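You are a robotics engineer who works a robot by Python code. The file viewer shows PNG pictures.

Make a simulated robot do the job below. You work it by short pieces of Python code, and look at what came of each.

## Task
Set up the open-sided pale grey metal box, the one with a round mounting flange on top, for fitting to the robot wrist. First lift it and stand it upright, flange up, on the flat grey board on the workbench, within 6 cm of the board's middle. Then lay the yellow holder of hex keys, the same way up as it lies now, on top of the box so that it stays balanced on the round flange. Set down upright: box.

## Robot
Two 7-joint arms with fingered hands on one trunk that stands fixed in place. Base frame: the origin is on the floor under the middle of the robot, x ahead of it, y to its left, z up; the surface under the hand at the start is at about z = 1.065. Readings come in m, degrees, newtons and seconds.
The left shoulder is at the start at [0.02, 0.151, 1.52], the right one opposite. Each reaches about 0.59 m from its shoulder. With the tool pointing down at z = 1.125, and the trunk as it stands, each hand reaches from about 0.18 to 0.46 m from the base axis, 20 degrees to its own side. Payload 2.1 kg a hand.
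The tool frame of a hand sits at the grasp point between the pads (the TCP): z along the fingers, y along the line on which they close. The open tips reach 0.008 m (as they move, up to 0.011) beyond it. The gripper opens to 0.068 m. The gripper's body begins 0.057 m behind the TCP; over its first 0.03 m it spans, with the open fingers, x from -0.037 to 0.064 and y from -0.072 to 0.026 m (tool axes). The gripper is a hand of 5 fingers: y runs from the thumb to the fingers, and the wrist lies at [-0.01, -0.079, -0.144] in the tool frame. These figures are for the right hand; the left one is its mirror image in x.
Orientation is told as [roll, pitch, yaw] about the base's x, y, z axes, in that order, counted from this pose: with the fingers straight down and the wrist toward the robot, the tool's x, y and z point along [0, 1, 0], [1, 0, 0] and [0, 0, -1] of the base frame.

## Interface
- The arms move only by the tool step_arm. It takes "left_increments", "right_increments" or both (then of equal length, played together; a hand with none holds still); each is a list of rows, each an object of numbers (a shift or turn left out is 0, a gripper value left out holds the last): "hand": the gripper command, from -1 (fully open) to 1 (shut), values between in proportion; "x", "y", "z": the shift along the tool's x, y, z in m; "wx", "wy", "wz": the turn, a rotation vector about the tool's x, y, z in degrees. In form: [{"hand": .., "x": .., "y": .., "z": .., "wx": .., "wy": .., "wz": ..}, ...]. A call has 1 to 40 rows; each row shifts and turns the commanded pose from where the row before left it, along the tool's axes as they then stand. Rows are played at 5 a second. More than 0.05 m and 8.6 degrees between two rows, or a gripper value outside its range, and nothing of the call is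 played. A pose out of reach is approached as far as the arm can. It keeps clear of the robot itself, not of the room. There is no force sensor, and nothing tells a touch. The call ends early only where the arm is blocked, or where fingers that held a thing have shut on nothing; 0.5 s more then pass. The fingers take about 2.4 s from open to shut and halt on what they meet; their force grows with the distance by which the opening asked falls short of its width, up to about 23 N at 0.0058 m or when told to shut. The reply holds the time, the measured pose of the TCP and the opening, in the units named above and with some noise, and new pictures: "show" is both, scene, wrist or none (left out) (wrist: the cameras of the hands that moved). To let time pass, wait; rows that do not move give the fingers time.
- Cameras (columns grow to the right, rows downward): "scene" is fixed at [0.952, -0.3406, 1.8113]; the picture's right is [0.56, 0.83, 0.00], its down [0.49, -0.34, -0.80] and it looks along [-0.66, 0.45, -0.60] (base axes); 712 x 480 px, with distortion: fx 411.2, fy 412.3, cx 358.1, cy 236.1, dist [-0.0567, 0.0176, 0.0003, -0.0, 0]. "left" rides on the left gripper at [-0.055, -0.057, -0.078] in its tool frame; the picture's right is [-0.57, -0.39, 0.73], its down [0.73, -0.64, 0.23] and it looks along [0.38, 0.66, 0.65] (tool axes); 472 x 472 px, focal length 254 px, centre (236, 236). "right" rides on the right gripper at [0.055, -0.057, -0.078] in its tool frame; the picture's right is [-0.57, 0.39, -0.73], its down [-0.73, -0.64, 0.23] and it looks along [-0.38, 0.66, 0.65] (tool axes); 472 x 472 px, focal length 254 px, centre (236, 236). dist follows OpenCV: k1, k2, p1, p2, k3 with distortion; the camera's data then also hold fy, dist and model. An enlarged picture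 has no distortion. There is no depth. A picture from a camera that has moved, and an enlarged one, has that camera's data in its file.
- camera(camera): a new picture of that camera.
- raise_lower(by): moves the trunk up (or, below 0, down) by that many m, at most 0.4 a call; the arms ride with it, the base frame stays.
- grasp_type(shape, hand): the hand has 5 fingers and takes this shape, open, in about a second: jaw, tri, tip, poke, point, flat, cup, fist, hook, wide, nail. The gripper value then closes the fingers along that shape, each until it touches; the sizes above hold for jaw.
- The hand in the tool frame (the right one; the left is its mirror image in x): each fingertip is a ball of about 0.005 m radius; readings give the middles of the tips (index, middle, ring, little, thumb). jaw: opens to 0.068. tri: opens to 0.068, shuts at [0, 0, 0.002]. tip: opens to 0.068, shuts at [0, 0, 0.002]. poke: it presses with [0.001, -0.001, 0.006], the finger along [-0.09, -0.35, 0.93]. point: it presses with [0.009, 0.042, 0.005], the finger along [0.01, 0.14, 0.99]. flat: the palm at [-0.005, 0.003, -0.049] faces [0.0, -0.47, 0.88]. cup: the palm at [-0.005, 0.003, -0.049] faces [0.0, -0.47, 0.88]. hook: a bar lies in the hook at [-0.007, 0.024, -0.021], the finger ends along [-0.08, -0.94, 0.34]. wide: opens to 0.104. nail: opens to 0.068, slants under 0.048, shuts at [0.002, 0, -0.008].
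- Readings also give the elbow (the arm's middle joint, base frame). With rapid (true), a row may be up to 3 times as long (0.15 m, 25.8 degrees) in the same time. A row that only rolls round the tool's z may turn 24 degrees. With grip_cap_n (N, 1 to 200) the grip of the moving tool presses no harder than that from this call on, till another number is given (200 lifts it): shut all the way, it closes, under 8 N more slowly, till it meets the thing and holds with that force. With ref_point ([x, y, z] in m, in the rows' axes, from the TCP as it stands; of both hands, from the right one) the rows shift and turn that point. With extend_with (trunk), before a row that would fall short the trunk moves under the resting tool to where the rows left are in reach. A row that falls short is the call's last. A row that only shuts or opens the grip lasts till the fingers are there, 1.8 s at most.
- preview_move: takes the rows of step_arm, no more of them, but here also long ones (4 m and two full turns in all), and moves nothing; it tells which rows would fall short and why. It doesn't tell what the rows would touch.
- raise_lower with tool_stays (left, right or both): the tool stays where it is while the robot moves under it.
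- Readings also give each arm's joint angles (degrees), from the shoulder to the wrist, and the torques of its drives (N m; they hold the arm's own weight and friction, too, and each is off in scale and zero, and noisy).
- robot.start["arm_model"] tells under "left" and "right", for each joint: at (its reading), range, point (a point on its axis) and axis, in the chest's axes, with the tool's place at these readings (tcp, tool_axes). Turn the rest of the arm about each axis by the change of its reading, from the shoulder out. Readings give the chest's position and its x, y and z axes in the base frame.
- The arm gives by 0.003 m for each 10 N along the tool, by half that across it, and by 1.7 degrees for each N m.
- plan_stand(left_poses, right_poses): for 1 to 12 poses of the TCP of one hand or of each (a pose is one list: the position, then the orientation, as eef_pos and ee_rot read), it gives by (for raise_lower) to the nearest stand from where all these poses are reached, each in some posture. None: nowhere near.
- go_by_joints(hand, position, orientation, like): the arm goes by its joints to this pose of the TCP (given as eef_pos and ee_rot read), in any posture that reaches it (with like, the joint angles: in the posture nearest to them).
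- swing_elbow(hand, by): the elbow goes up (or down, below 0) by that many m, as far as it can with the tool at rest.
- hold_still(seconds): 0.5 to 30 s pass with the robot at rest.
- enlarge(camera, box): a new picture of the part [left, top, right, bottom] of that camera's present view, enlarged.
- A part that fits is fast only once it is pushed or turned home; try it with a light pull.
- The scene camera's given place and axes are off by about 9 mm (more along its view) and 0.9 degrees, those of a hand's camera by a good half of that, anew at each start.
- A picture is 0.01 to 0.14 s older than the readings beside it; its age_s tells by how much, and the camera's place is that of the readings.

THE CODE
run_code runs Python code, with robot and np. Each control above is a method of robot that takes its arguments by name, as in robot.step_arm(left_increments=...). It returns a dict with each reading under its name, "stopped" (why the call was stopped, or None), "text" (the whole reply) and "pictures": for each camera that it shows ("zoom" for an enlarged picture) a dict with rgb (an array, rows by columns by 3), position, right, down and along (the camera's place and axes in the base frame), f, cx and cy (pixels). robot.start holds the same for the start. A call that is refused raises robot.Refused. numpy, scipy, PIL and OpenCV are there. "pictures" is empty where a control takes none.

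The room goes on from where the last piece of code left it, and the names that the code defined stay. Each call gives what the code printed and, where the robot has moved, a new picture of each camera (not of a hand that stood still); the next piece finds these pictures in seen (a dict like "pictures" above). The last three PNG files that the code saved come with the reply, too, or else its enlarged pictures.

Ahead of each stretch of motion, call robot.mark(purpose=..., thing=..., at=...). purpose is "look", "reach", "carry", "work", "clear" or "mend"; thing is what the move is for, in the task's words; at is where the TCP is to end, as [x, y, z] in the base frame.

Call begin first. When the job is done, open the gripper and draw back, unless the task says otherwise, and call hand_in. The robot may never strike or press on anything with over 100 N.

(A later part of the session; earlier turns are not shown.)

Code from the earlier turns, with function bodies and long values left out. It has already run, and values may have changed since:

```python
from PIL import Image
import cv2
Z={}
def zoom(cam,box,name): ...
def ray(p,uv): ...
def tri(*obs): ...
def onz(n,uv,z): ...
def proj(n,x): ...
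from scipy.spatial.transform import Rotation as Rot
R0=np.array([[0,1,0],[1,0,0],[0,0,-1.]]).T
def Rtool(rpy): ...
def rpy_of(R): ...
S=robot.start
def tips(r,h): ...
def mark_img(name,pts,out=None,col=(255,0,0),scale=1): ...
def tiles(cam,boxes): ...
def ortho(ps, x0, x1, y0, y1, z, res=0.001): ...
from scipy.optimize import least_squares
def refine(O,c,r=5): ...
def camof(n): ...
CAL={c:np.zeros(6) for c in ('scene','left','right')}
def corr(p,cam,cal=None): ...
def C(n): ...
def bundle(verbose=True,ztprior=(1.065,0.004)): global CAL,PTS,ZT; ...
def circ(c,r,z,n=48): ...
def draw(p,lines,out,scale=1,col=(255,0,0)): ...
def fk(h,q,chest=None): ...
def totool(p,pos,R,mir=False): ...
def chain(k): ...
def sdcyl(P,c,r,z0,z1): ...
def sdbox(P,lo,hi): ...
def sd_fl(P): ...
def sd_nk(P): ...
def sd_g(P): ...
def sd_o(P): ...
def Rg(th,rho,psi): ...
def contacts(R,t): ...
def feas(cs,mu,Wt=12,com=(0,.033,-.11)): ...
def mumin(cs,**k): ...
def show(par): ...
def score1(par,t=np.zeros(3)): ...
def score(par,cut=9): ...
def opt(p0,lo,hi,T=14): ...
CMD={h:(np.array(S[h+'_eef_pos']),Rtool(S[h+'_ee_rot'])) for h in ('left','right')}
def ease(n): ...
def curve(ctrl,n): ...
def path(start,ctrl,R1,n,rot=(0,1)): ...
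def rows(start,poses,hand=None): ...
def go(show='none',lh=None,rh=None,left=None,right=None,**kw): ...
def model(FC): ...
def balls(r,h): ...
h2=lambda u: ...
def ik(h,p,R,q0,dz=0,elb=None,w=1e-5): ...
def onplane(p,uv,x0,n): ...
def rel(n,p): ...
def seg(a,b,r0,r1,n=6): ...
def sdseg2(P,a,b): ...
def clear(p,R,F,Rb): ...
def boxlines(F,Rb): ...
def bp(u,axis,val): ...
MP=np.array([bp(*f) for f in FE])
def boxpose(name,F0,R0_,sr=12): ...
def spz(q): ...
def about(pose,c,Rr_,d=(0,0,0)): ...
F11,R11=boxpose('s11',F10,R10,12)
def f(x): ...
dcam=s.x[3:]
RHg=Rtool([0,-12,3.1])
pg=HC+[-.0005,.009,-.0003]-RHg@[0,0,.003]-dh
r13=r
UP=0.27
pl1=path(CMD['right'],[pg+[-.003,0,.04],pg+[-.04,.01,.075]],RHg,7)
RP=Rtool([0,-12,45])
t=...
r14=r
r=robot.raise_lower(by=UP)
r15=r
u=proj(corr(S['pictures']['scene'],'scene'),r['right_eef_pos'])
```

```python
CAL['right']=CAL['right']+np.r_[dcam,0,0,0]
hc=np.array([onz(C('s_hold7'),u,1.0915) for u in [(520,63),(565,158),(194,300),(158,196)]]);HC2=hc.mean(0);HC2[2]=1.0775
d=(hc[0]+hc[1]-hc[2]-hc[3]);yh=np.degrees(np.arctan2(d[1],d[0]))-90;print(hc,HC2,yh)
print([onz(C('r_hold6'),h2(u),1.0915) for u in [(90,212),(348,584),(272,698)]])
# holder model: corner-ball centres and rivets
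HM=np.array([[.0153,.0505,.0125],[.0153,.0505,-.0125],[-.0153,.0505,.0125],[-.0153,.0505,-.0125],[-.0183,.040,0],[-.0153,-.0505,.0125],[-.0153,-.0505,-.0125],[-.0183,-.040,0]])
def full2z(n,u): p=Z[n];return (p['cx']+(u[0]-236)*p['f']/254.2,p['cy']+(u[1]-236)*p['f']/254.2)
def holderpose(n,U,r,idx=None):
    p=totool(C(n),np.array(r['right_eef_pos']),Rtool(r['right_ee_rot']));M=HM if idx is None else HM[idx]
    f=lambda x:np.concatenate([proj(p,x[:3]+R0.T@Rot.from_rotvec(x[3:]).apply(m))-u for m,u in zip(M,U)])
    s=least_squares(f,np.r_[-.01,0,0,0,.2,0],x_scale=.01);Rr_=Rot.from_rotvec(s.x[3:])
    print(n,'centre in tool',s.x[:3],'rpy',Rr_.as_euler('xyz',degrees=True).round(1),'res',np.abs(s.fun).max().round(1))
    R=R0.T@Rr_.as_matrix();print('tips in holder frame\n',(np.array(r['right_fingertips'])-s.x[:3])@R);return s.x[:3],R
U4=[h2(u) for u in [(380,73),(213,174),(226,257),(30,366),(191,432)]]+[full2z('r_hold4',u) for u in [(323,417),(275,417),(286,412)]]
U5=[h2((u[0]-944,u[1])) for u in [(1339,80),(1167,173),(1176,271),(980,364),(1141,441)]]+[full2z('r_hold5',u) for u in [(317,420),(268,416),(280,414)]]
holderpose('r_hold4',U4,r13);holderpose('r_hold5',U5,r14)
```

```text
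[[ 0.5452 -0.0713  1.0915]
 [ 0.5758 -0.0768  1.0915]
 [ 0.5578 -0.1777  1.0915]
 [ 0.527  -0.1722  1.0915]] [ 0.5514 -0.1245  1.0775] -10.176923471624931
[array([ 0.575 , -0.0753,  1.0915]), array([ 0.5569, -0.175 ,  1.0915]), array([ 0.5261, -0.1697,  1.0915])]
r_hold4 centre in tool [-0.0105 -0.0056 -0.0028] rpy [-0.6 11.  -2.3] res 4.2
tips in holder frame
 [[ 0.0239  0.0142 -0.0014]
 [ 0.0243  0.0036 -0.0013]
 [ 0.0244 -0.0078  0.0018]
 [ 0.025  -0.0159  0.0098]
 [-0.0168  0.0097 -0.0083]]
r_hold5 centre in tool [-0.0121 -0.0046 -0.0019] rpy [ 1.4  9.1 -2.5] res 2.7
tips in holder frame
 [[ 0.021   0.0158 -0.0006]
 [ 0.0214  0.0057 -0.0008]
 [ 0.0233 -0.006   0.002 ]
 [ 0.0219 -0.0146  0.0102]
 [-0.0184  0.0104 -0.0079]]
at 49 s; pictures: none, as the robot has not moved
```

```python
def Rz_(a): return Rot.from_euler('z',a,degrees=True).as_matrix()
TP=np.array([[.004,.022,.0035],[-.007,.022,.0035],[-.018,.022,.0003],[-.028,.022,-.0085],[0,-.022,.002]])
FP=np.array([0.355,0.173,1.353])
ch=(np.array(r15['chest position']),np.array(r15['chest axes']).T);sh=fk('right',r15['right_joint angles'],ch)[2][1];print(sh)
WO=np.array([-.01,-.079,-.144])
for roll in (0,20,30,40):
  for pitch in (-10,-13,-16):
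    for yw in (-5,):
        R=Rtool([roll,pitch,yw]);Rh=Rz_(yh);T=TP@R.T@Rh
        w=np.array([.36,.3,.22,.12]);fm=w@T[:4];dv=fm-T[4];mid=(fm+T[4])/2
        pg=HC2+Rh@([0,.005,-.001]-mid)
        best=min((np.linalg.norm(FP+[0,0,.0145+.02]+Rz_(a)@(pg-HC2-Rh@[0,.005,0]+R@WO)-sh),a) for a in range(0,90,5))
        print(roll,pitch,yw,'mis yaw/roll',np.degrees(np.arctan2(dv[1:],dv[0])).round(1),'tip z',(T[:,2]+pg[2]-HC2[2]).round(4),'pick',np.linalg.norm(pg+R@WO-sh).round(3),'place',np.round(best,3))
```

```text
[ 0.0293 -0.153   1.2327]
0 -10 -5 mis yaw/roll [-5.3 10.7] tip z [ 0.001   0.001   0.0042  0.0128 -0.0051] pick 0.422 place [ 0.456 45.   ]
0 -13 -5 mis yaw/roll [-5.4 13.7] tip z [ 0.0022  0.0022  0.0053  0.0139 -0.0063] pick 0.416 place [ 0.448 45.   ]
0 -16 -5 mis yaw/roll [-5.6 16.6] tip z [ 0.0033  0.0033  0.0064  0.0148 -0.0074] pick 0.41 place [ 0.439 45.   ]
20 -10 -5 mis yaw/roll [-4.8  7.2] tip z [ 0.0038  0.0001 -0.0006  0.0042 -0.0038] pick 0.419 place [ 0.44 20.  ]
20 -13 -5 mis yaw/roll [-4.9 10.1] tip z [ 0.0049  0.0013  0.0005  0.0053 -0.0049] pick 0.414 place [ 0.433 25.   ]
20 -16 -5 mis yaw/roll [-5.  13.1] tip z [ 0.006   0.0024  0.0017  0.0064 -0.006 ] pick 0.409 place [ 0.425 25.   ]
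30 -10 -5 mis yaw/roll [-4.2  5.5] tip z [ 0.0052 -0.0002 -0.0029 -0.0003 -0.0031] pick 0.422 place [ 0.425 10.   ]
30 -13 -5 mis yaw/roll [-4.2  8.4] tip z [ 0.0063  0.0009 -0.0017  0.0008 -0.0043] pick 0.417 place [ 0.418 15.   ]
30 -16 -5 mis yaw/roll [-4.3 11.4] tip z [ 0.0074  0.0021 -0.0005  0.002  -0.0054] pick 0.413 place [ 0.411 15.   ]
40 -10 -5 mis yaw/roll [-3.2  3.9] tip z [ 0.0065 -0.0005 -0.005  -0.0047 -0.0025] pick 0.427 place [0.406 5.   ]
40 -13 -5 mis yaw/roll [-3.3  6.9] tip z [ 0.0076  0.0007 -0.0038 -0.0035 -0.0037] pick 0.423 place [0.4 5. ]
40 -16 -5 mis yaw/roll [-3.3  9.9] tip z [ 0.0087  0.0019 -0.0026 -0.0023 -0.0048] pick 0.42 place [0.395 5.   ]
at 49 s; pictures: none, as the robot has not moved
```

```python
dh=np.array([.0018,-.003,-.002])
RH2=Rtool([31,-15.5,-4.5]);Rh=Rz_(yh);T=TP@RH2.T@Rh;fm=np.array([.36,.3,.22,.12])@T[:4];mid=(fm+T[4])/2
pg_true=HC2+Rh@([0,.005,-.0015]-mid);pg=pg_true-dh;print(pg,T[:,2]+pg_true[2]-HC2[2])
pp=path(CMD['right'],[pg+[-.003,-.004,.06],pg],RH2,12,(0,.75))
offh=pg_true-(HC2+Rh@[0,.004,0])
for a in (10,20,30):
    RP=Rz_(a)@RH2;pP=FP+[0,0,.0145]+Rz_(a)@offh
    l1=path(pp[-1],[pg+[-.003,0,.02]],RH2,2)
    l2=path(l1[-1],[pg+[-.03,.0,.2],[.42,.0,1.41],pP+[.01,-.06,.035],pP+[0,0,.014]],RP,20,(.2,1))
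    l3=path(l2[-1],[pP],RP,1)+[(pP+[-.01,-.015,.035],RP),(pP+[-.04,-.12,.07],RP)]
    print(a,robot.preview_move(right_increments=rows(CMD['right'],pp+l1+l2+l3))['text'].split('\n')[0])
```

```text
[ 0.5498 -0.114   1.0814] [ 0.0068  0.0014 -0.0014  0.0009 -0.0057]
10 every row is in reach
20 every row is in reach
30 every row is in reach
at 49 s; pictures: scene
```

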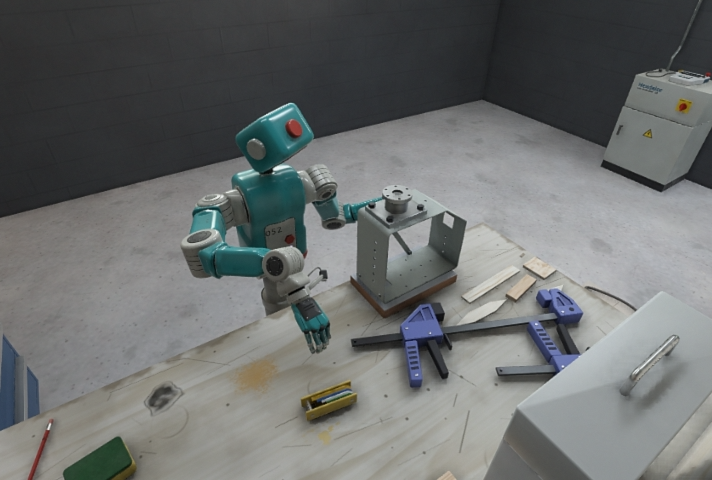

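```python
def planh(pitch,a=15):
    R=Rtool([32,pitch,-4.5]);T=TP@R.T@Rh;fm=np.array([.36,.3,.22,.12])@T[:4];mid=(fm+T[4])/2
    pt=HC2+Rh@([0,.005,-.0015]-mid);pg=pt-dh
    pp=path(CMD['right'],[pg+[-.003,-.004,.06],pg],R,12,(0,.75))
    RP=Rz_(a)@R;pP=FP+[0,0,.0145]+Rz_(a)@(pt-(HC2+Rh@[0,.004,0]))
    l1=path(pp[-1],[pg+[-.003,0,.02]],R,2);l2=path(l1[-1],[pg+[-.03,.0,.2],[.42,.0,1.41],pP+[.01,-.06,.035],pP+[0,0,.014]],RP,20,(.2,1))
    t=robot.preview_move(right_increments=rows(CMD['right'],pp+l1+l2+[(pP,RP),(pP+[-.01,-.015,.035],RP)]))['text'].split('\n')[0];print(pitch,t)
    return R,pg,pp,'every row' in t
ok=planh(-13)[3]
RH2,pg,pp,ok=planh(-14.5 if ok else -15.5);assert ok
robot.mark(purpose='mend',thing='yellow holder of hex keys',at=[float(v) for v in pg])
r=go(right=pp,rh=-0.5);r16=r;print('err',np.array(r['right_eef_pos'])-pg)
def holderlines(c,R): return [[c+R@np.array([x,y,z]) for y,z in ((-.0525,-.0143),(.0525,-.0143),(.0525,.0143),(-.0525,.0143),(-.0525,-.0143))] for x in (-.017,.017)]
zoom('right',[60,130,400,470],'r16');q=C('r16');q['position']=q['position']+dh;draw(q,holderlines(HC2,Rh),'r16',2)
zoom('scene',[275,350,370,440],'s16');mark_img(C('s16'),tips(r,'right')+dh,'s16',scale=2)
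print((tips(r,'right')+dh-HC2)@Rh)
```

```text
-13 every row is in reach
-14.5 every row is in reach
time: 52.6
left_eef_pos: [0.1837, 0.3602, 1.1974]
left_ee_rot: [168.5, 22.2, -37.6]
left_finger_gap: 0.0562
left_shape: cup
left_fingertips: [[-0.0131, 0.0658, -0.019], [0.0065, 0.0728, -0.0165], [0.0253, 0.0675, -0.0189], [0.0429, 0.0493, -0.0266], [-0.0353, 0.026, -0.0231]]
left_joint angles: [-23.1, 17.3, 68.7, 108.0, 148.1, -72.2, 116.5]
left_joint torques: [-0.73, 3.01, 1.43, 1.63, 0.24, 0.05, 0.03]
left_elbow: [-0.0469, 0.2387, 1.0458]
right_eef_pos: [0.5486, -0.1152, 1.0823]
right_ee_rot: [31.8, -14.5, -4.6]
right_finger_gap: 0.0498
right_shape: jaw
right_fingertips: [[0.0044, 0.0299, 0.0035], [-0.0066, 0.0302, 0.0015], [-0.0183, 0.0306, -0.0002], [-0.028, 0.0298, -0.0088], [0.0004, -0.0306, 0.0008]]
right_joint angles: [78.1, 25.0, -71.3, 42.2, -91.7, 30.3, -162.5]
right_joint torques: [6.4, 0.59, 1.61, 0.58, 0.03, -0.15, 0.12]
right_elbow: [0.2314, -0.2204, 1.1893]
right joints allow a turn about the tool's z of: [0.0, 0.0]
trunk travel left (down, up): [-0.473, 0.431]
chest position: [0.0129, 0.0007, 1.2338]
chest axes: [[0.9991, 0.0, -0.0429], [0.0, 1.0, -0.0007], [0.0429, 0.0007, 0.9991]]
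err [-0.0012 -0.0012  0.0009]
r16 (472, 472, 3) {'position': array([ 0.4718, -0.1027,  1.1608]), 'right': array([ 0.2239, -0.8855,  0.407 ]), 'down': array([-0.5134, -0.4621, -0.7231]), 'along': array([ 0.8284, -0.0471, -0.5581]), 'f': 352.8, 'cx': 244.3, 'cy': 147.2, 'age_s': 0.023}
s16 (481, 712, 3) {'position': array([ 0.952 , -0.3406,  1.8113]), 'right': array([0.561 , 0.8278, 0.    ]), 'down': array([ 0.4946, -0.3352, -0.8018]), 'along': array([-0.6638,  0.4499, -0.5975]), 'f': 2143.1, 'cx': 544.5, 'cy': -594.5, 'age_s': 0.042}
[[ 0.0263  0.0144  0.0097]
 [ 0.0286  0.0042  0.0058]
 [ 0.0312 -0.0065  0.0013]
 [ 0.0312 -0.0193  0.0032]
 [-0.0316  0.0039 -0.0053]]
at 53 s; pictures: scene, right, r16.png, s16.png
```

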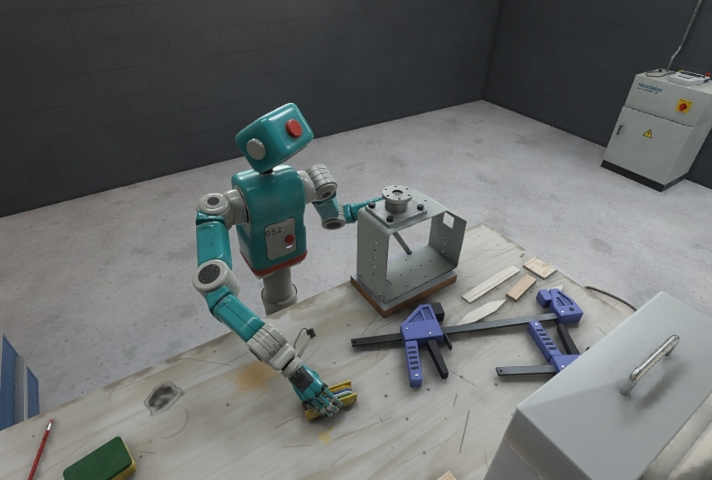

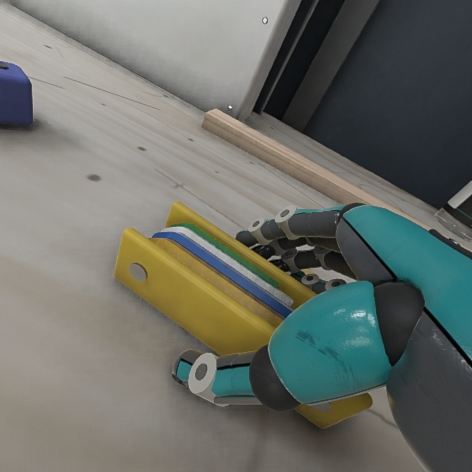

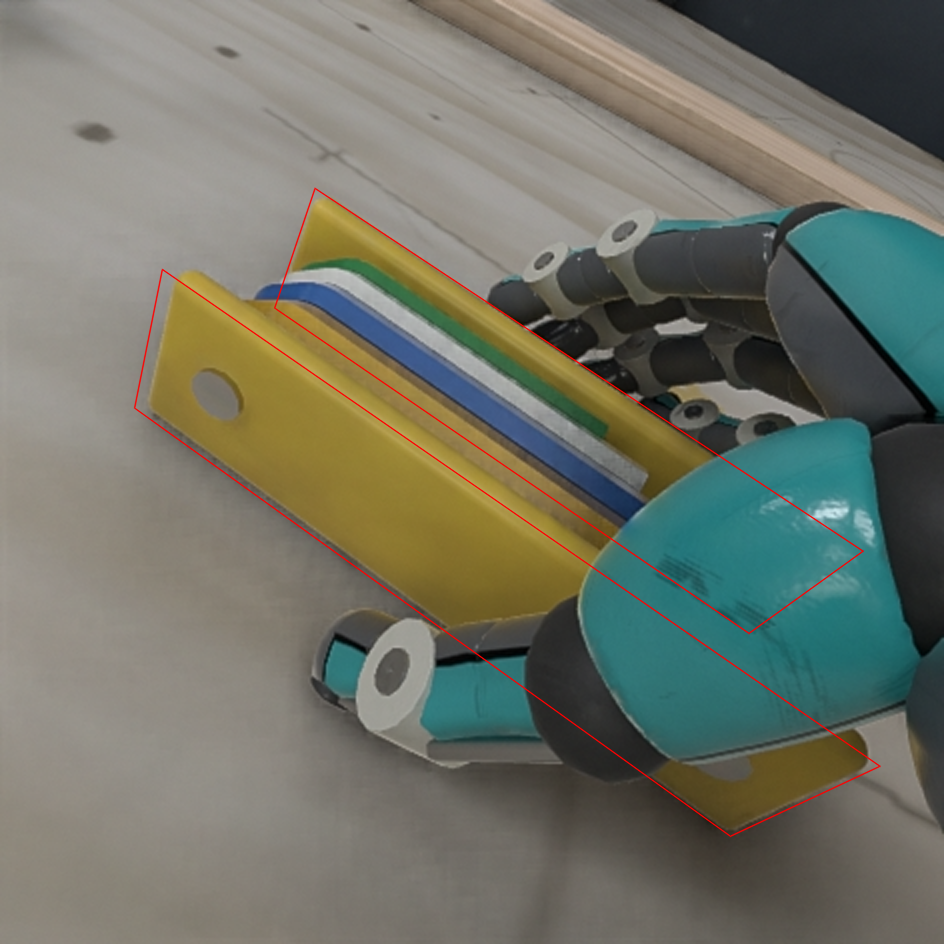

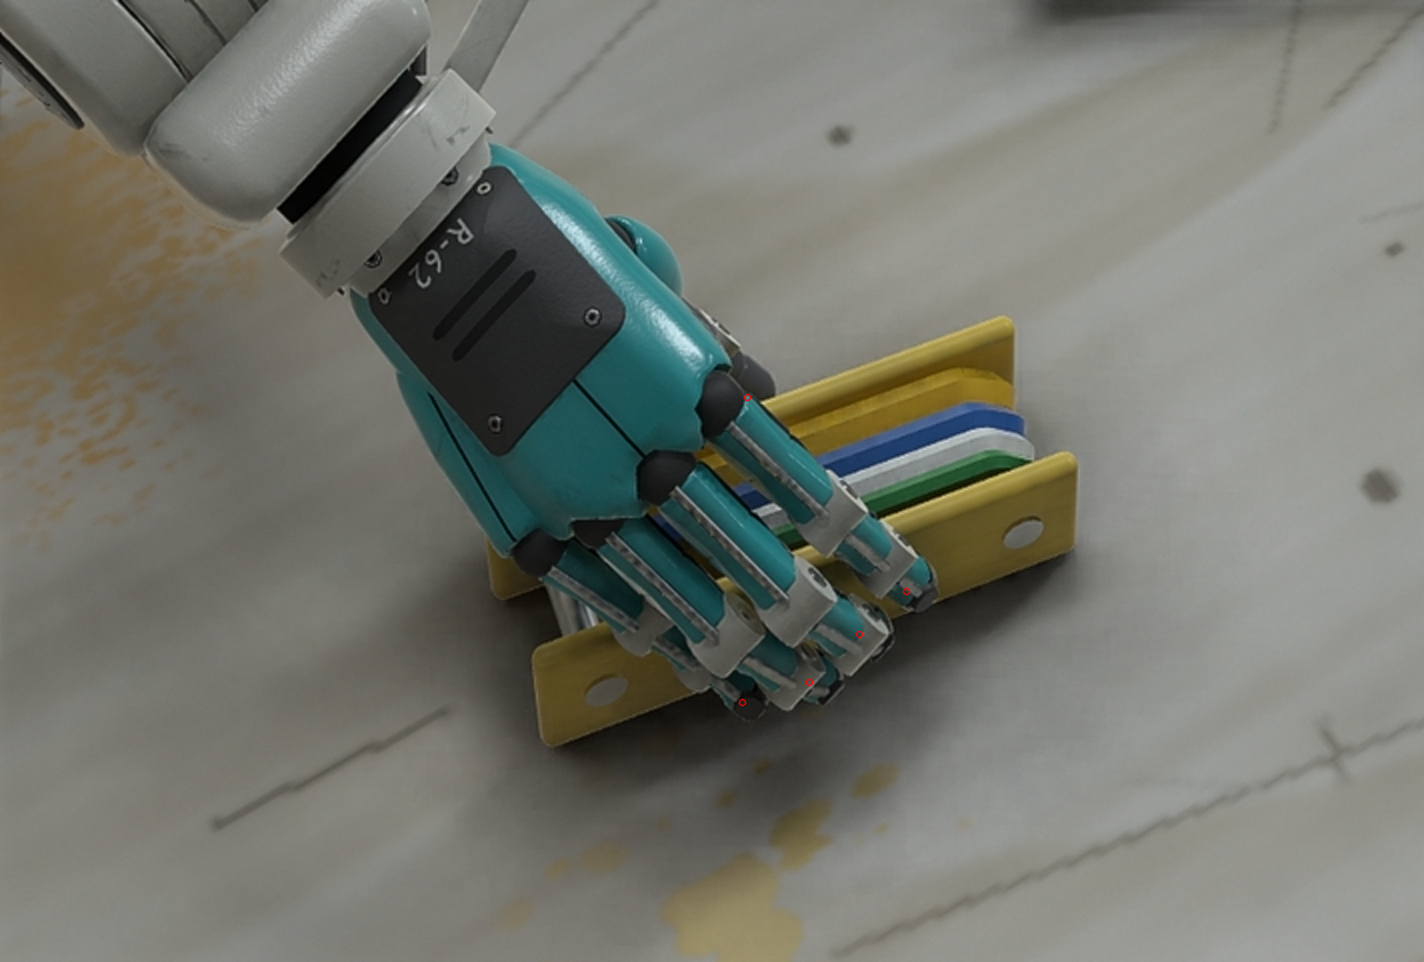

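```python
pg2=pg+[.0015,0,-.0015]
r=go(right=[(pg2,RH2)]*3,rh=1,grip_cap_n=9);r17=r
zoom('right',[60,130,400,470],'r17')
robot.mark(purpose='carry',thing='yellow holder of hex keys',at=[0.355,0.178,1.369])
r=go(right=path(CMD['right'],[pg2+[-.001,0,.014]],RH2,4));r18=r
zoom('right',[60,130,400,470],'r18')
r19=robot.hold_still(seconds=3);print(r19['time'],r19['stopped'],r19['right_finger_gap'],r19['right_fingertips'])
zoom('right',[60,130,400,470],'r19')
```

```text
time: 53.7
left_eef_pos: [0.1836, 0.3603, 1.1974]
left_ee_rot: [168.5, 22.2, -37.6]
left_finger_gap: 0.0562
left_shape: cup
left_fingertips: [[-0.0131, 0.0658, -0.019], [0.0065, 0.0728, -0.0165], [0.0253, 0.0675, -0.0189], [0.0429, 0.0493, -0.0266], [-0.0353, 0.026, -0.0231]]
left_joint angles: [-23.1, 17.3, 68.7, 108.0, 148.1, -72.2, 116.5]
left_joint torques: [-0.8, 2.93, 1.36, 1.63, 0.23, 0.07, 0.03]
left_elbow: [-0.0469, 0.2387, 1.0458]
right_eef_pos: [0.5514, -0.1154, 1.0812]
right_ee_rot: [31.9, -14.5, -4.6]
right_finger_gap: 0.0372
right_shape: jaw
right_fingertips: [[0.0038, 0.0239, 0.0032], [-0.0076, 0.0208, 0.0034], [-0.0181, 0.0185, 0.0], [-0.028, 0.0298, -0.0088], [0.0001, -0.0237, 0.0021]]
right_joint angles: [77.9, 24.1, -70.7, 40.5, -90.7, 30.4, -164.4]
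right_joint torques: [6.23, 0.87, 1.56, 0.6, 0.0, -0.21, 0.08]
right_elbow: [0.2329, -0.2193, 1.1893]
right joints allow a turn about the tool's z of: [0.0, 0.0]
trunk travel left (down, up): [-0.473, 0.431]
chest position: [0.013, 0.0008, 1.2338]
chest axes: [[0.9991, 0.0, -0.0429], [0.0, 1.0, -0.0007], [0.0429, 0.0007, 0.9991]]
r17 (472, 472, 3) {'position': array([ 0.4725, -0.1036,  1.1602]), 'right': array([ 0.2241, -0.8859,  0.4063]), 'down': array([-0.5118, -0.4617, -0.7246]), 'along': array([ 0.8294, -0.0456, -0.5569]), 'f': 352.8, 'cx': 244.3, 'cy': 147.2, 'age_s': 0.024}
time: 55.1
left_eef_pos: [0.1837, 0.3602, 1.1974]
left_ee_rot: [168.5, 22.2, -37.6]
left_finger_gap: 0.0562
left_shape: cup
left_fingertips: [[-0.0131, 0.0658, -0.019], [0.0065, 0.0728, -0.0165], [0.0253, 0.0675, -0.0189], [0.0429, 0.0493, -0.0266], [-0.0353, 0.026, -0.0231]]
left_joint angles: [-23.1, 17.3, 68.7, 108.0, 148.1, -72.2, 116.5]
left_joint torques: [-0.63, 3.11, 1.42, 1.62, 0.25, 0.06, 0.03]
left_elbow: [-0.0469, 0.2387, 1.0458]
right_eef_pos: [0.5505, -0.1154, 1.0947]
right_ee_rot: [32.3, -14.5, -4.6]
right_finger_gap: 0.0307
right_shape: jaw
right_fingertips: [[0.004, 0.0219, 0.0028], [-0.0087, 0.0198, 0.003], [-0.0193, 0.0185, 0.0005], [-0.0278, 0.027, -0.0082], [0.0005, -0.0223, 0.0018]]
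right_joint angles: [79.6, 25.8, -71.5, 43.6, -92.1, 31.5, -160.7]
right_joint torques: [8.24, 0.1, 2.62, 0.42, 0.15, -0.4, 0.05]
right_elbow: [0.2326, -0.2233, 1.1945]
right joints allow a turn about the tool's z of: [0.0, 0.0]
trunk travel left (down, up): [-0.473, 0.431]
chest position: [0.0132, 0.0007, 1.2338]
chest axes: [[0.9991, 0.0, -0.0431], [0.0, 1.0, -0.0007], [0.0431, 0.0007, 0.9991]]
r18 (472, 472, 3) {'position': array([ 0.4698, -0.1037,  1.1731]), 'right': array([ 0.2239, -0.8889,  0.3997]), 'down': array([-0.5098, -0.4563, -0.7293]), 'along': array([ 0.8306, -0.0405, -0.5554]), 'f': 352.8, 'cx': 244.3, 'cy': 147.2, 'age_s': 0.038}
58.1 None 0.0307 [[0.0043, 0.0208, 0.0028], [-0.0066, 0.0202, 0.0017], [-0.0193, 0.0185, 0.0005], [-0.0278, 0.027, -0.0082], [-0.0013, -0.0222, 0.0019]]
r19 (472, 472, 3) {'position': array([ 0.4698, -0.1036,  1.1731]), 'right': array([ 0.224 , -0.889 ,  0.3993]), 'down': array([-0.5097, -0.4561, -0.7295]), 'along': array([ 0.8306, -0.0401, -0.5553]), 'f': 352.8, 'cx': 244.3, 'cy': 147.2, 'age_s': 0.032}
at 58 s; pictures: scene, right, r17.png, r18.png, r19.png
```

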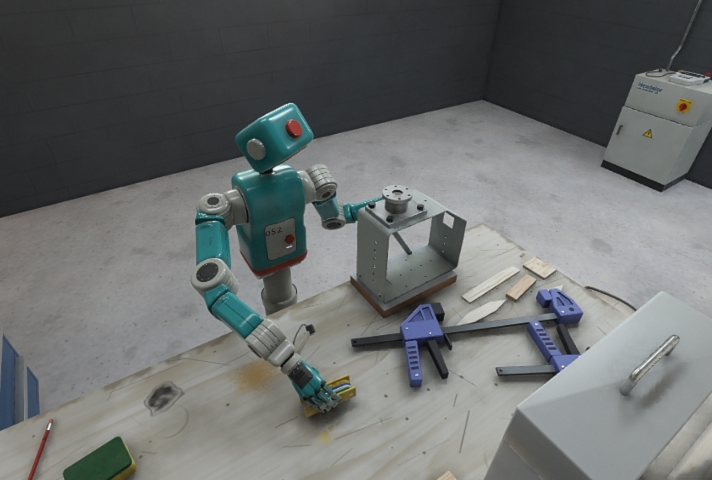

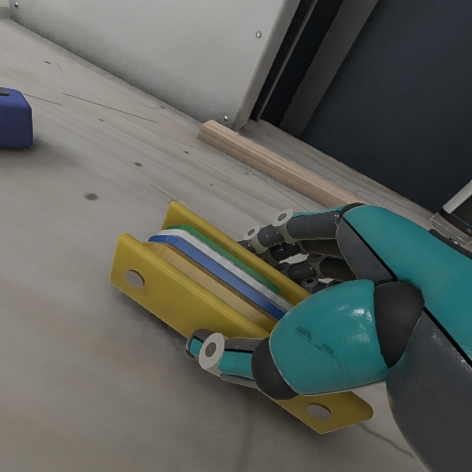

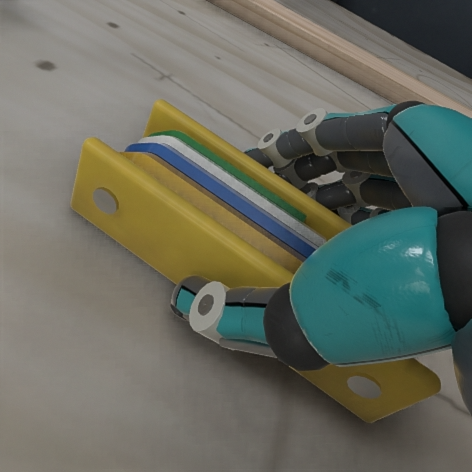

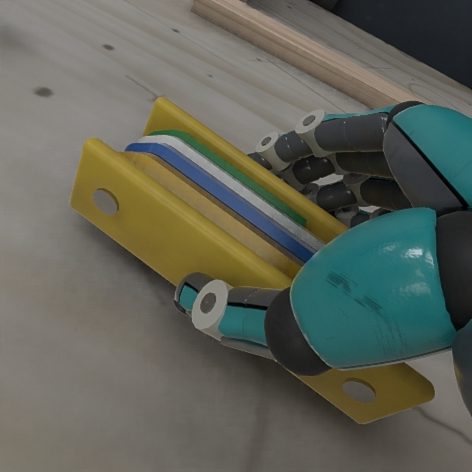

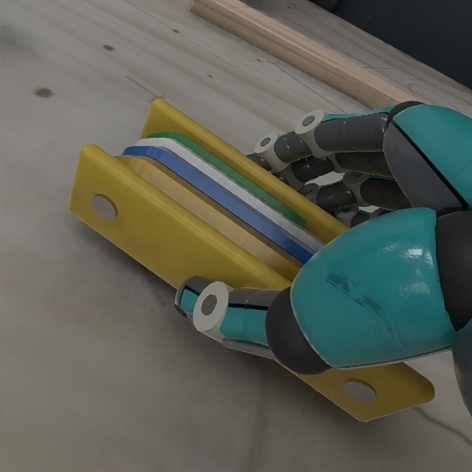

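```python
def ymask(im):
    h=cv2.cvtColor(im,cv2.COLOR_RGB2HSV);return ((h[...,0]>15)&(h[...,0]<35)&(h[...,1]>110))
PT=np.float32([[160,103],[91,145],[76,205],[106,202],[429,394],[362,418],[358,390]])
def track(n0,n1,P):
    a=Z[n0]['rgb'];b=Z[n1]['rgb'];f=lambda im:cv2.GaussianBlur(np.clip(2*(im[...,0].astype(int)-im[...,2]),0,255).astype(np.uint8),(0,0),1)
    q,st,_=cv2.calcOpticalFlowPyrLK(f(a),f(b),P.reshape(-1,1,2),None,winSize=(27,27),maxLevel=1);return q.reshape(-1,2)
HM=np.array([[.0148,.0495,.012],[-.0148,.0495,.012],[-.0148,.0495,-.012],[-.0175,.040,0],[-.0148,-.0495,.012],[-.0148,-.0495,-.012],[-.0175,-.040,0]])
for n,rr in (('r17',r17),('r18',r18),('r19',r19)): holderpose(n,track('r18',n,PT),rr)
r20=robot.hold_still(seconds=2);print(r20['time'],r20['stopped'],r20['right_finger_gap'],r20['right_fingertips'])
zoom('right',[60,130,400,470],'r20');holderpose('r20',track('r18','r20',PT),r20);print(track('r18','r20',PT)-track('r18','r19',PT))
```

```text
r17 centre in tool [-0.006  -0.0039 -0.0053] rpy [-33.5   8.7 -12.5] res 2.9
tips in holder frame
 [[ 0.026   0.0156  0.0048]
 [ 0.0255  0.0059 -0.002 ]
 [ 0.025  -0.0049 -0.0051]
 [ 0.0367 -0.0168 -0.0002]
 [-0.0193  0.0072 -0.0078]]
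r18 centre in tool [-0.0062 -0.0061 -0.0046] rpy [-31.    8.  -11.6] res 2.9
tips in holder frame
 [[ 0.0262  0.0154  0.0048]
 [ 0.0267  0.0044 -0.0019]
 [ 0.0272 -0.006  -0.0051]
 [ 0.0359 -0.0169  0.    ]
 [-0.0161  0.0074 -0.0058]]
r19 centre in tool [-0.0065 -0.0066 -0.0045] rpy [-30.7   7.5 -10. ] res 2.8
tips in holder frame
 [[ 0.0258  0.0153  0.0044]
 [ 0.027   0.0053 -0.    ]
 [ 0.0273 -0.0064 -0.0055]
 [ 0.0359 -0.0173 -0.0005]
 [-0.0153  0.0064 -0.0061]]
60.1 None 0.0308 [[0.0034, 0.0216, 0.0035], [-0.0073, 0.0199, 0.0031], [-0.0193, 0.0185, 0.0005], [-0.0278, 0.027, -0.0082], [0.0004, -0.0219, 0.0024]]
r20 (472, 472, 3) {'position': array([ 0.4698, -0.1036,  1.1731]), 'right': array([ 0.224 , -0.889 ,  0.3993]), 'down': array([-0.5097, -0.4561, -0.7295]), 'along': array([ 0.8306, -0.0401, -0.5553]), 'f': 352.8, 'cx': 244.3, 'cy': 147.2, 'age_s': 0.029}
r20 centre in tool [-0.0062 -0.0064 -0.0047] rpy [-30.6   7.7 -11.7] res 2.9
tips in holder frame
 [[ 0.0263  0.0154  0.0036]
 [ 0.0268  0.0059 -0.0015]
 [ 0.0275 -0.0059 -0.0053]
 [ 0.0363 -0.0166 -0.0001]
 [-0.0154  0.0076 -0.0062]]
[[ 3.4178 -2.4118]
 [ 3.1683 -6.422 ]
 [ 1.4305 -4.8879]
 [ 1.4825 -5.9241]
 [-0.7165  2.2625]
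 [-2.6649  3.5973]
 [-2.129   1.4772]]
at 60 s; pictures: scene, r20.png
```

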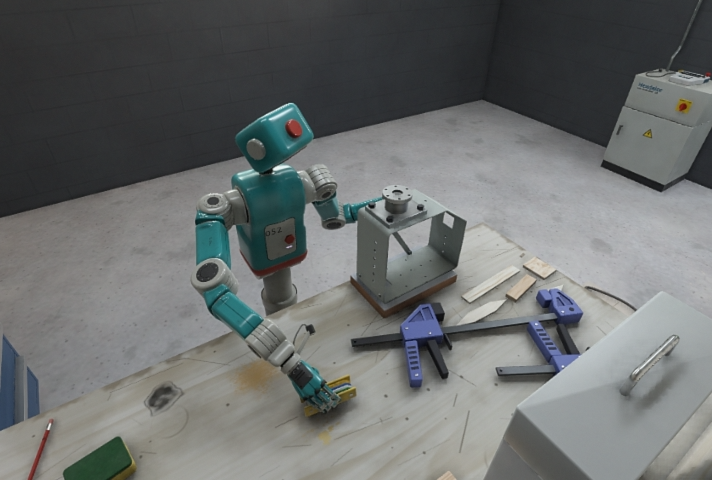

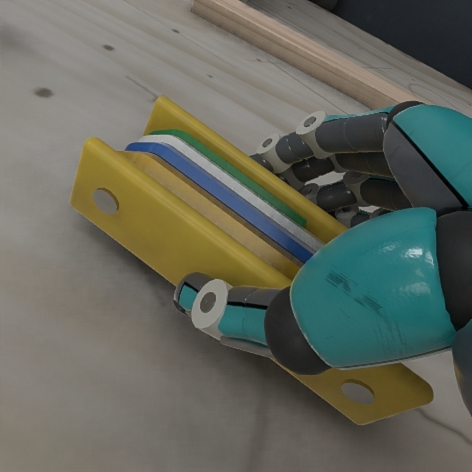

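```python
for i in range(6):
    rr=robot.hold_still(seconds=0.5) if i%2 else None
    e=robot.enlarge(camera='right',box=[60,130,400,470]);Z['r21']=e['pictures']['zoom']
    print(e.get('time'),(track('r18','r21',PT)-PT)[[0,1,2,4,5]].round(1).ravel(),rr and (rr['time'],rr['right_fingertips']))
r21=rr
```

```text
None [ 0.6 -0.9  0.1 -0.8 -0.1 -0.8 -0.6  2.3 -1.5  1.4] None
None [ 0.7 -0.7  0.1 -0.5  0.2 -0.8 -1.   2.4 -1.5  1.2] (60.6, [[0.0034, 0.0216, 0.0035], [-0.0073, 0.0199, 0.0031], [-0.0193, 0.0185, 0.0005], [-0.0278, 0.027, -0.0082], [0.0004, -0.0219, 0.0024]])
None [ 0.6 -0.9  0.  -0.8 -0.2 -0.7 -0.4  2.3 -1.5  1.5] None
None [-0.4 -0.9 -0.3  1.1 -0.7  0.6 -1.2 -0.1 -1.3 -1.5] (61.1, [[0.0034, 0.0216, 0.0035], [-0.0073, 0.0199, 0.0031], [-0.0175, 0.0186, 0.0001], [-0.0278, 0.027, -0.0082], [-0.0004, -0.0218, 0.0022]])
None [-0.5 -1.1 -0.3  0.9 -0.8  0.7 -0.9 -0.1 -1.3 -1.3] None
None [-0.9 -1.1 -0.5  1.4 -1.2  1.3 -0.1 -0.7 -1.1 -1.9] (61.6, [[0.0034, 0.0216, 0.0035], [-0.0073, 0.0199, 0.0031], [-0.0175, 0.0186, 0.0001], [-0.0278, 0.027, -0.0082], [-0.0004, -0.0218, 0.0022]])
at 62 s; pictures: scene, 175_zoom.png, 176_zoom.png, 178_zoom.png
```

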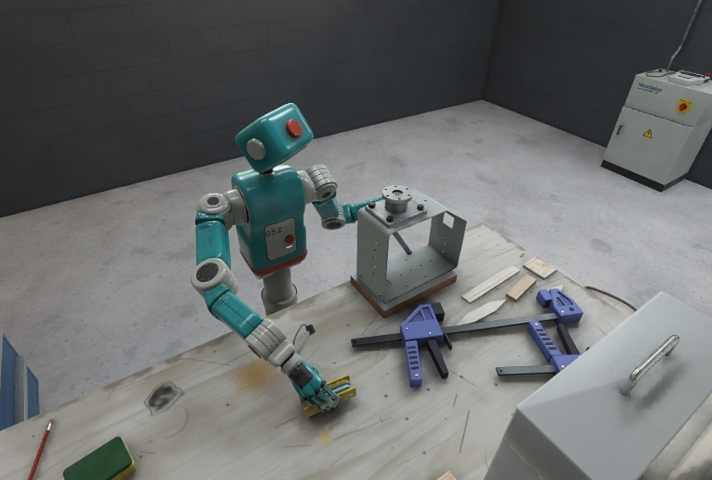

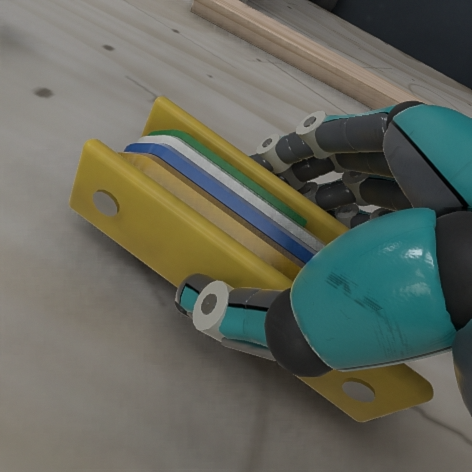

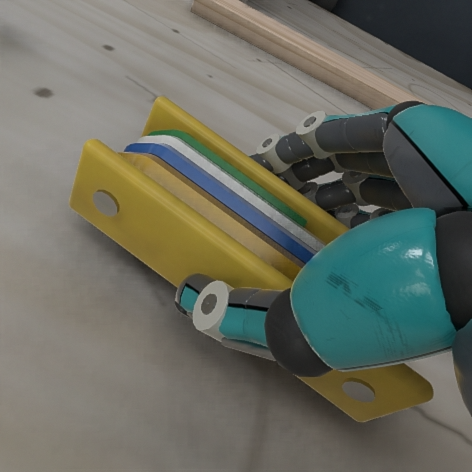

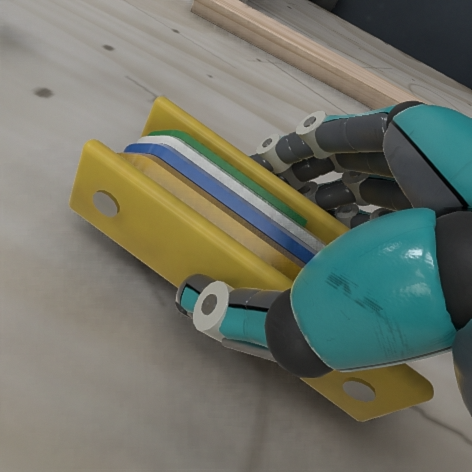

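```python
c17,R17=holderpose('r17',track('r18','r17',PT),r17);c21,R21=holderpose('r21',track('r18','r21',PT),r21)
A_=15;RP=Rz_(A_)@RH2@R17@R21.T;print(rpy_of(RP))
RHw=Rz_(A_+yh)
ct=(HC2+Rh@[0,.004,0]-(np.array(r17['right_eef_pos'])+dh))@RH2+(c21-c17);print('weight centre in tool',ct)
pP=FP+[0,0,.0143]-RP@ct;print(pP)
p0=CMD['right'][0]
l2=path(CMD['right'],[p0+[-.03,.0,.19],[.42,.0,1.415],pP+[.01,-.05,.038],pP+[0,0,.015]],RP,24,(.2,.95))
t=robot.preview_move(right_increments=rows(CMD['right'],l2))['text'];print(t);assert 'every row' in t
robot.mark(purpose='carry',thing='yellow holder of hex keys',at=[float(v) for v in pP])
r=go(right=l2);r22=r
zoom('right',[60,130,400,470],'r22');zoom('scene',[355,150,440,215],'s22')
holderpose('r22',track('r18','r22',PT),r22)
hcw=np.array(r['right_eef_pos'])+Rtool(r['right_ee_rot'])@ct-RHw@[0,.004,0]
L=holderlines(hcw,RHw)+[circ(FP,.033,FP[2])]
draw(C('r22'),L,'r22d',2);draw(C('s22'),L,'s22d',2)
```

```text
r17 centre in tool [-0.006  -0.0039 -0.0053] rpy [-33.5   8.7 -12.5] res 2.9
tips in holder frame
 [[ 0.026   0.0156  0.0048]
 [ 0.0255  0.0059 -0.002 ]
 [ 0.025  -0.0049 -0.0051]
 [ 0.0367 -0.0168 -0.0002]
 [-0.0193  0.0072 -0.0078]]
r21 centre in tool [-0.0064 -0.0064 -0.0047] rpy [-29.7   8.4 -10.5] res 3.0
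tips in holder frame
 [[ 0.0267  0.015   0.0035]
 [ 0.0269  0.0053 -0.0014]
 [ 0.027  -0.0051 -0.0039]
 [ 0.0358 -0.0174  0.0003]
 [-0.0151  0.0073 -0.0065]]
[ 28.4911 -12.8899   9.7457]
weight centre in tool [-0.003  -0.0038  0.0006]
[0.3578 0.1759 1.3701]
every row is in reach
right fingertips at the last pose, as now bent (base frame): [[0.378, 0.181, 1.391], [0.379, 0.172, 1.386], [0.38, 0.161, 1.383], [0.389, 0.15, 1.387], [0.337, 0.17, 1.38]]
time: 67.6
left_eef_pos: [0.1837, 0.3607, 1.1972]
left_ee_rot: [168.5, 22.2, -37.6]
left_finger_gap: 0.0562
left_shape: cup
left_fingertips: [[-0.0131, 0.0658, -0.019], [0.0065, 0.0728, -0.0165], [0.0253, 0.0675, -0.0189], [0.0429, 0.0493, -0.0266], [-0.0353, 0.026, -0.0231]]
left_joint angles: [-23.1, 17.1, 68.5, 108.5, 147.9, -71.9, 116.4]
left_joint torques: [-0.62, 3.21, 1.42, 1.4, 0.26, 0.01, 0.02]
left_elbow: [-0.0469, 0.2387, 1.0458]
right_eef_pos: [0.357, 0.1733, 1.3868]
right_ee_rot: [28.9, -12.9, 9.6]
right_finger_gap: 0.0302
right_shape: jaw
right_fingertips: [[0.0041, 0.0217, 0.0032], [-0.0072, 0.0187, 0.0023], [-0.0178, 0.0178, 0.0006], [-0.0278, 0.027, -0.0082], [-0.0003, -0.0219, 0.002]]
right_joint angles: [136.6, -15.7, -81.7, 37.0, -82.2, 67.5, -119.8]
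right_joint torques: [5.35, 3.32, 1.17, -1.22, -0.31, -0.48, 0.08]
right_elbow: [0.1736, -0.0662, 1.3769]
right joints allow a turn about the tool's z of: [0.0, -40.0]
trunk travel left (down, up): [-0.473, 0.431]
chest position: [0.0127, 0.0039, 1.2335]
chest axes: [[0.9991, -0.0001, -0.0422], [0.0, 1.0, -0.0023], [0.0422, 0.0023, 0.9991]]
r22 (472, 472, 3) {'position': array([0.2798, 0.1737, 1.4682]), 'right': array([ 0.434 , -0.7849,  0.4422]), 'down': array([-0.4033, -0.6082, -0.6837]), 'along': array([ 0.8055,  0.1184, -0.5805]), 'f': 352.8, 'cx': 244.3, 'cy': 147.2, 'age_s': 0.024}
s22 (481, 712, 3) {'position': array([ 0.952 , -0.3406,  1.8113]), 'right': array([0.561 , 0.8278, 0.    ]), 'down': array([ 0.4946, -0.3352, -0.8018]), 'along': array([-0.6638,  0.4499, -0.5975]), 'f': 3033.9, 'cx': 63.8, 'cy': 636.3, 'age_s': 0.043}
r22 centre in tool [-0.0034 -0.0036 -0.0042] rpy [-31.4   8.2 -11.2] res 3.4
tips in holder frame
 [[ 0.0242  0.0125  0.003 ]
 [ 0.0233  0.0022 -0.0024]
 [ 0.0243 -0.0078 -0.0063]
 [ 0.0339 -0.02   -0.0017]
 [-0.0175  0.0041 -0.0077]]
at 68 s; pictures: scene, right, s22.png, r22d.png, s22d.png
```

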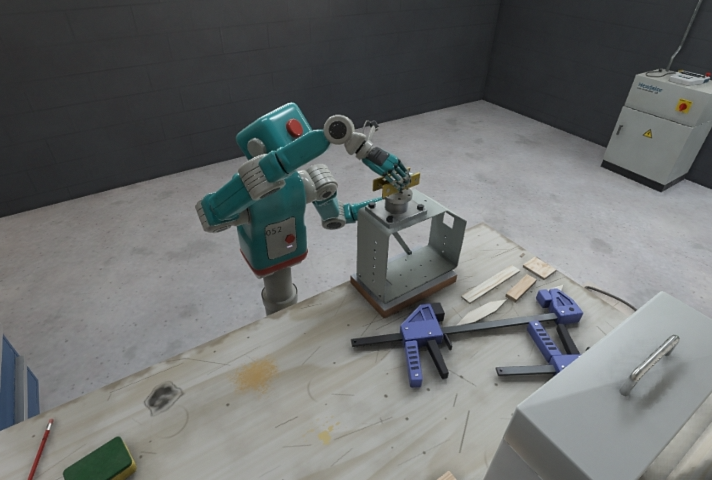

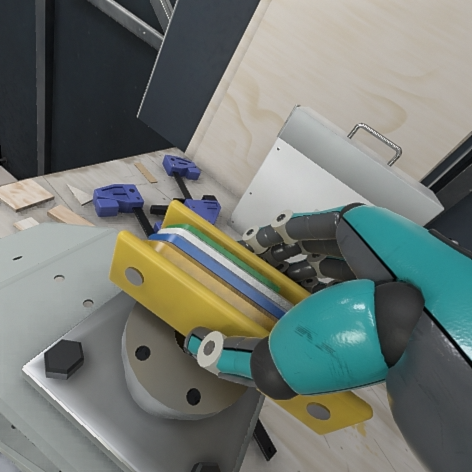

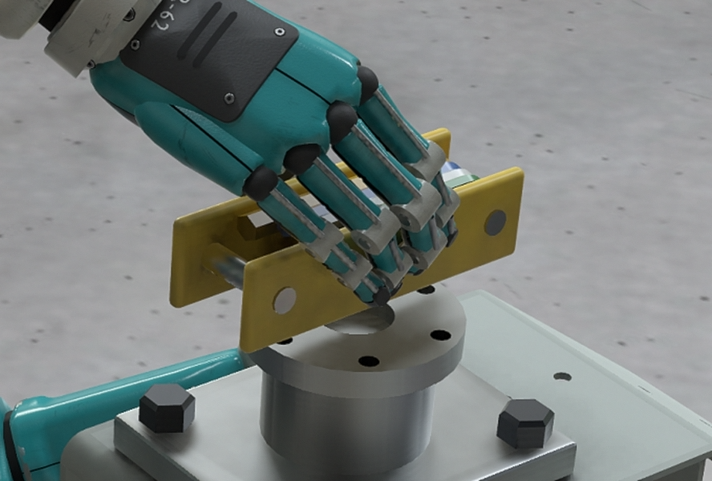

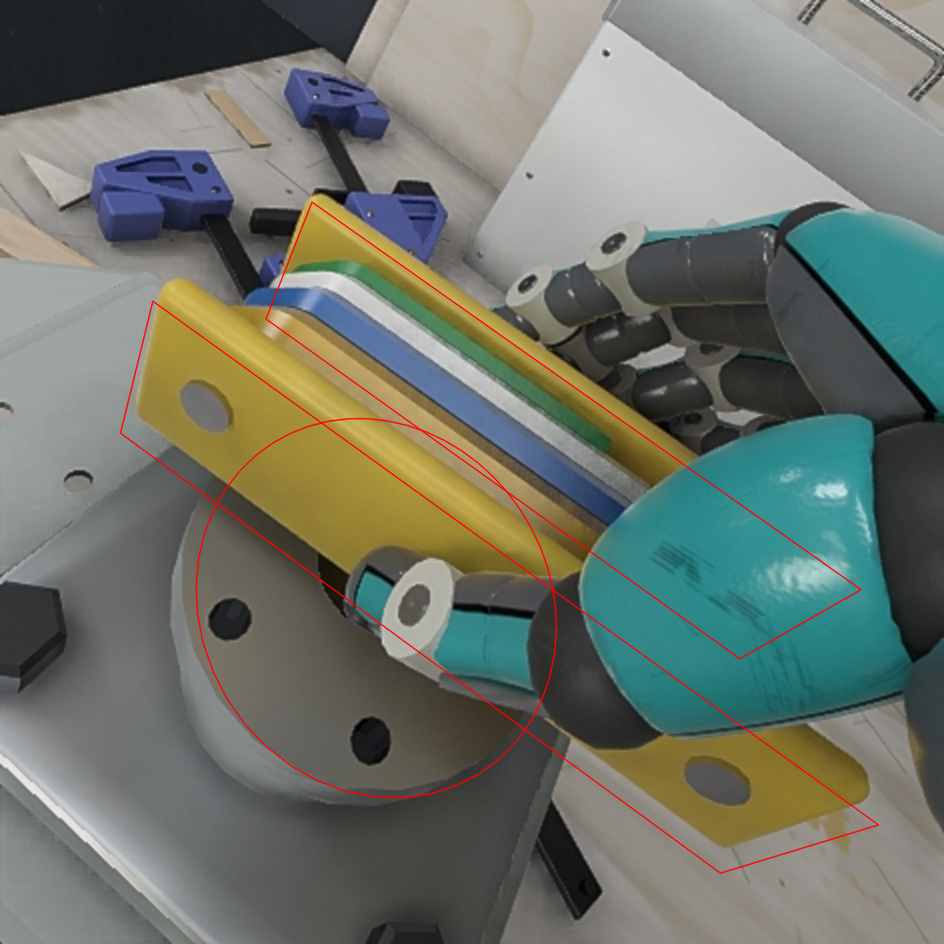

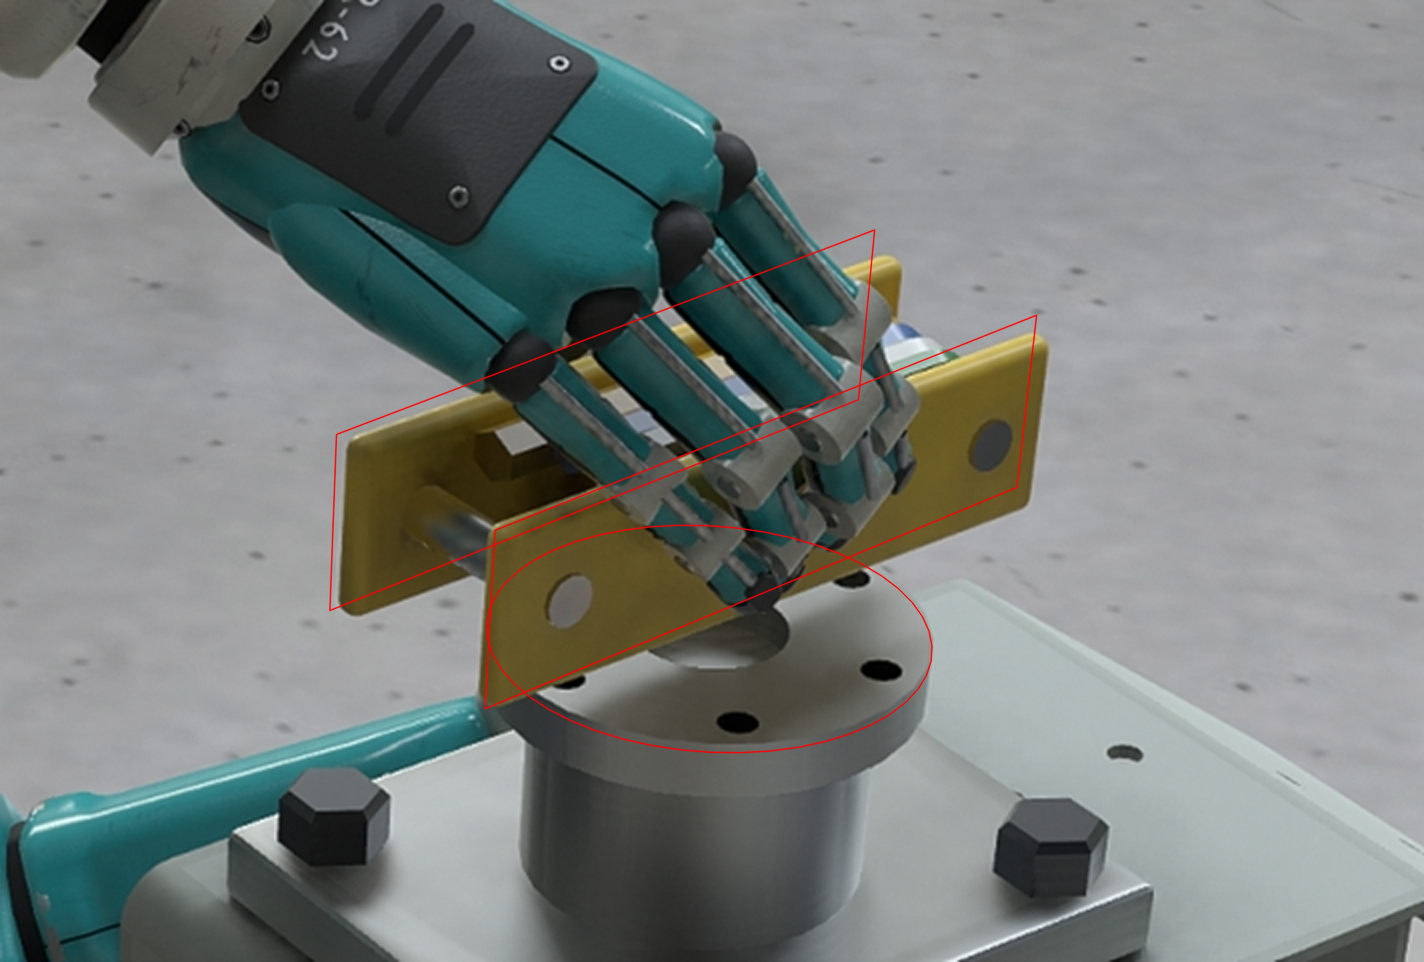

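```python
BP=MP@R11.T+F11
sc=C('s22');q=C('r22')
print([ (proj(q,X)*2).round(0) for X in BP[:7]]);print([(proj(sc,X)*2).round(0) for X in BP[:9]])
obs=[h2(u) for u in [(229,619),(370,740),(78,481)]];idx=[int(np.argmin([np.linalg.norm(proj(q,X)-u) for X in BP[:7]])) for u in obs]
Uh=[h2(u) for u in [(320,203),(176,291),(149,410),(205,406),(856,790),(725,836),(717,781)]]
SM=np.array([[.0148,.0495,.012],[.0148,.0495,-.012],[.0148,-.0495,.012],[.0148,-.0495,-.012],[-.0148,-.0495,.012],[-.0148,-.0495,-.012],[-.0148,.0495,.012],[.0175,.040,0],[.0175,-.040,0]])
Us=[h2(u) for u in [(1036,346),(1019,497),(499,541),(491,696),(358,444),(351,603),(889,268),(992,446),(571,601)]]
def f(x):
    p=dict(q);p['position']=q['position']+x[6:9];R=Rot.from_rotvec(x[3:6]).as_matrix()
    return np.concatenate([(proj(p,BP[i])-u) for i,u in zip(idx,obs)]+[(proj(p,x[:3]+R@m)-u)/2 for m,u in zip(HM,Uh)]+[(proj(sc,x[:3]+R@m)-u)/1.5 for m,u in zip(SM,Us)]+[x[6:9]/.004])
s=least_squares(f,np.r_[hcw,0,0,.08,0,0,0],x_scale=.01)
print('holder-flange',s.x[:3]-F11,'rpy',Rot.from_rotvec(s.x[3:6]).as_euler('xyz',degrees=True),'cam off',s.x[6:],np.abs(s.fun).max());hx=s.x
```

```text
[array([245., 625.]), array([283., 472.]), array([409., 442.]), array([514., 528.]), array([519., 671.]), array([385., 747.]), array([ 17., 420.])]
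[array([681., 532.]), array([848., 575.]), array([880., 668.]), array([735., 721.]), array([563., 674.]), array([538., 582.]), array([1123.,  750.]), array([ 593., 1002.]), array([322., 806.])]
holder-flange [ 0.0016 -0.0057  0.0292] rpy [-0.1983  2.5319  2.9292] cam off [-0.0012  0.0005  0.0035] 27.126051989349577
at 68 s; pictures: none, as the robot has not moved
```

```python
obs[2]=h2((2,411))
s=least_squares(f,np.r_[hcw,0,0,.08,0,0,0],x_scale=.01)
print('holder-flange',s.x[:3]-F11,'rpy',Rot.from_rotvec(s.x[3:6]).as_euler('xyz',degrees=True),'cam off',s.x[6:],np.abs(s.fun).max());hx=s.x
```

```text
holder-flange [ 0.0022 -0.0065  0.0285] rpy [-0.687  -0.2317  3.012 ] cam off [ 0.0027 -0.0021 -0.004 ] 3.6747483116893513
at 68 s; pictures: none, as the robot has not moved
```

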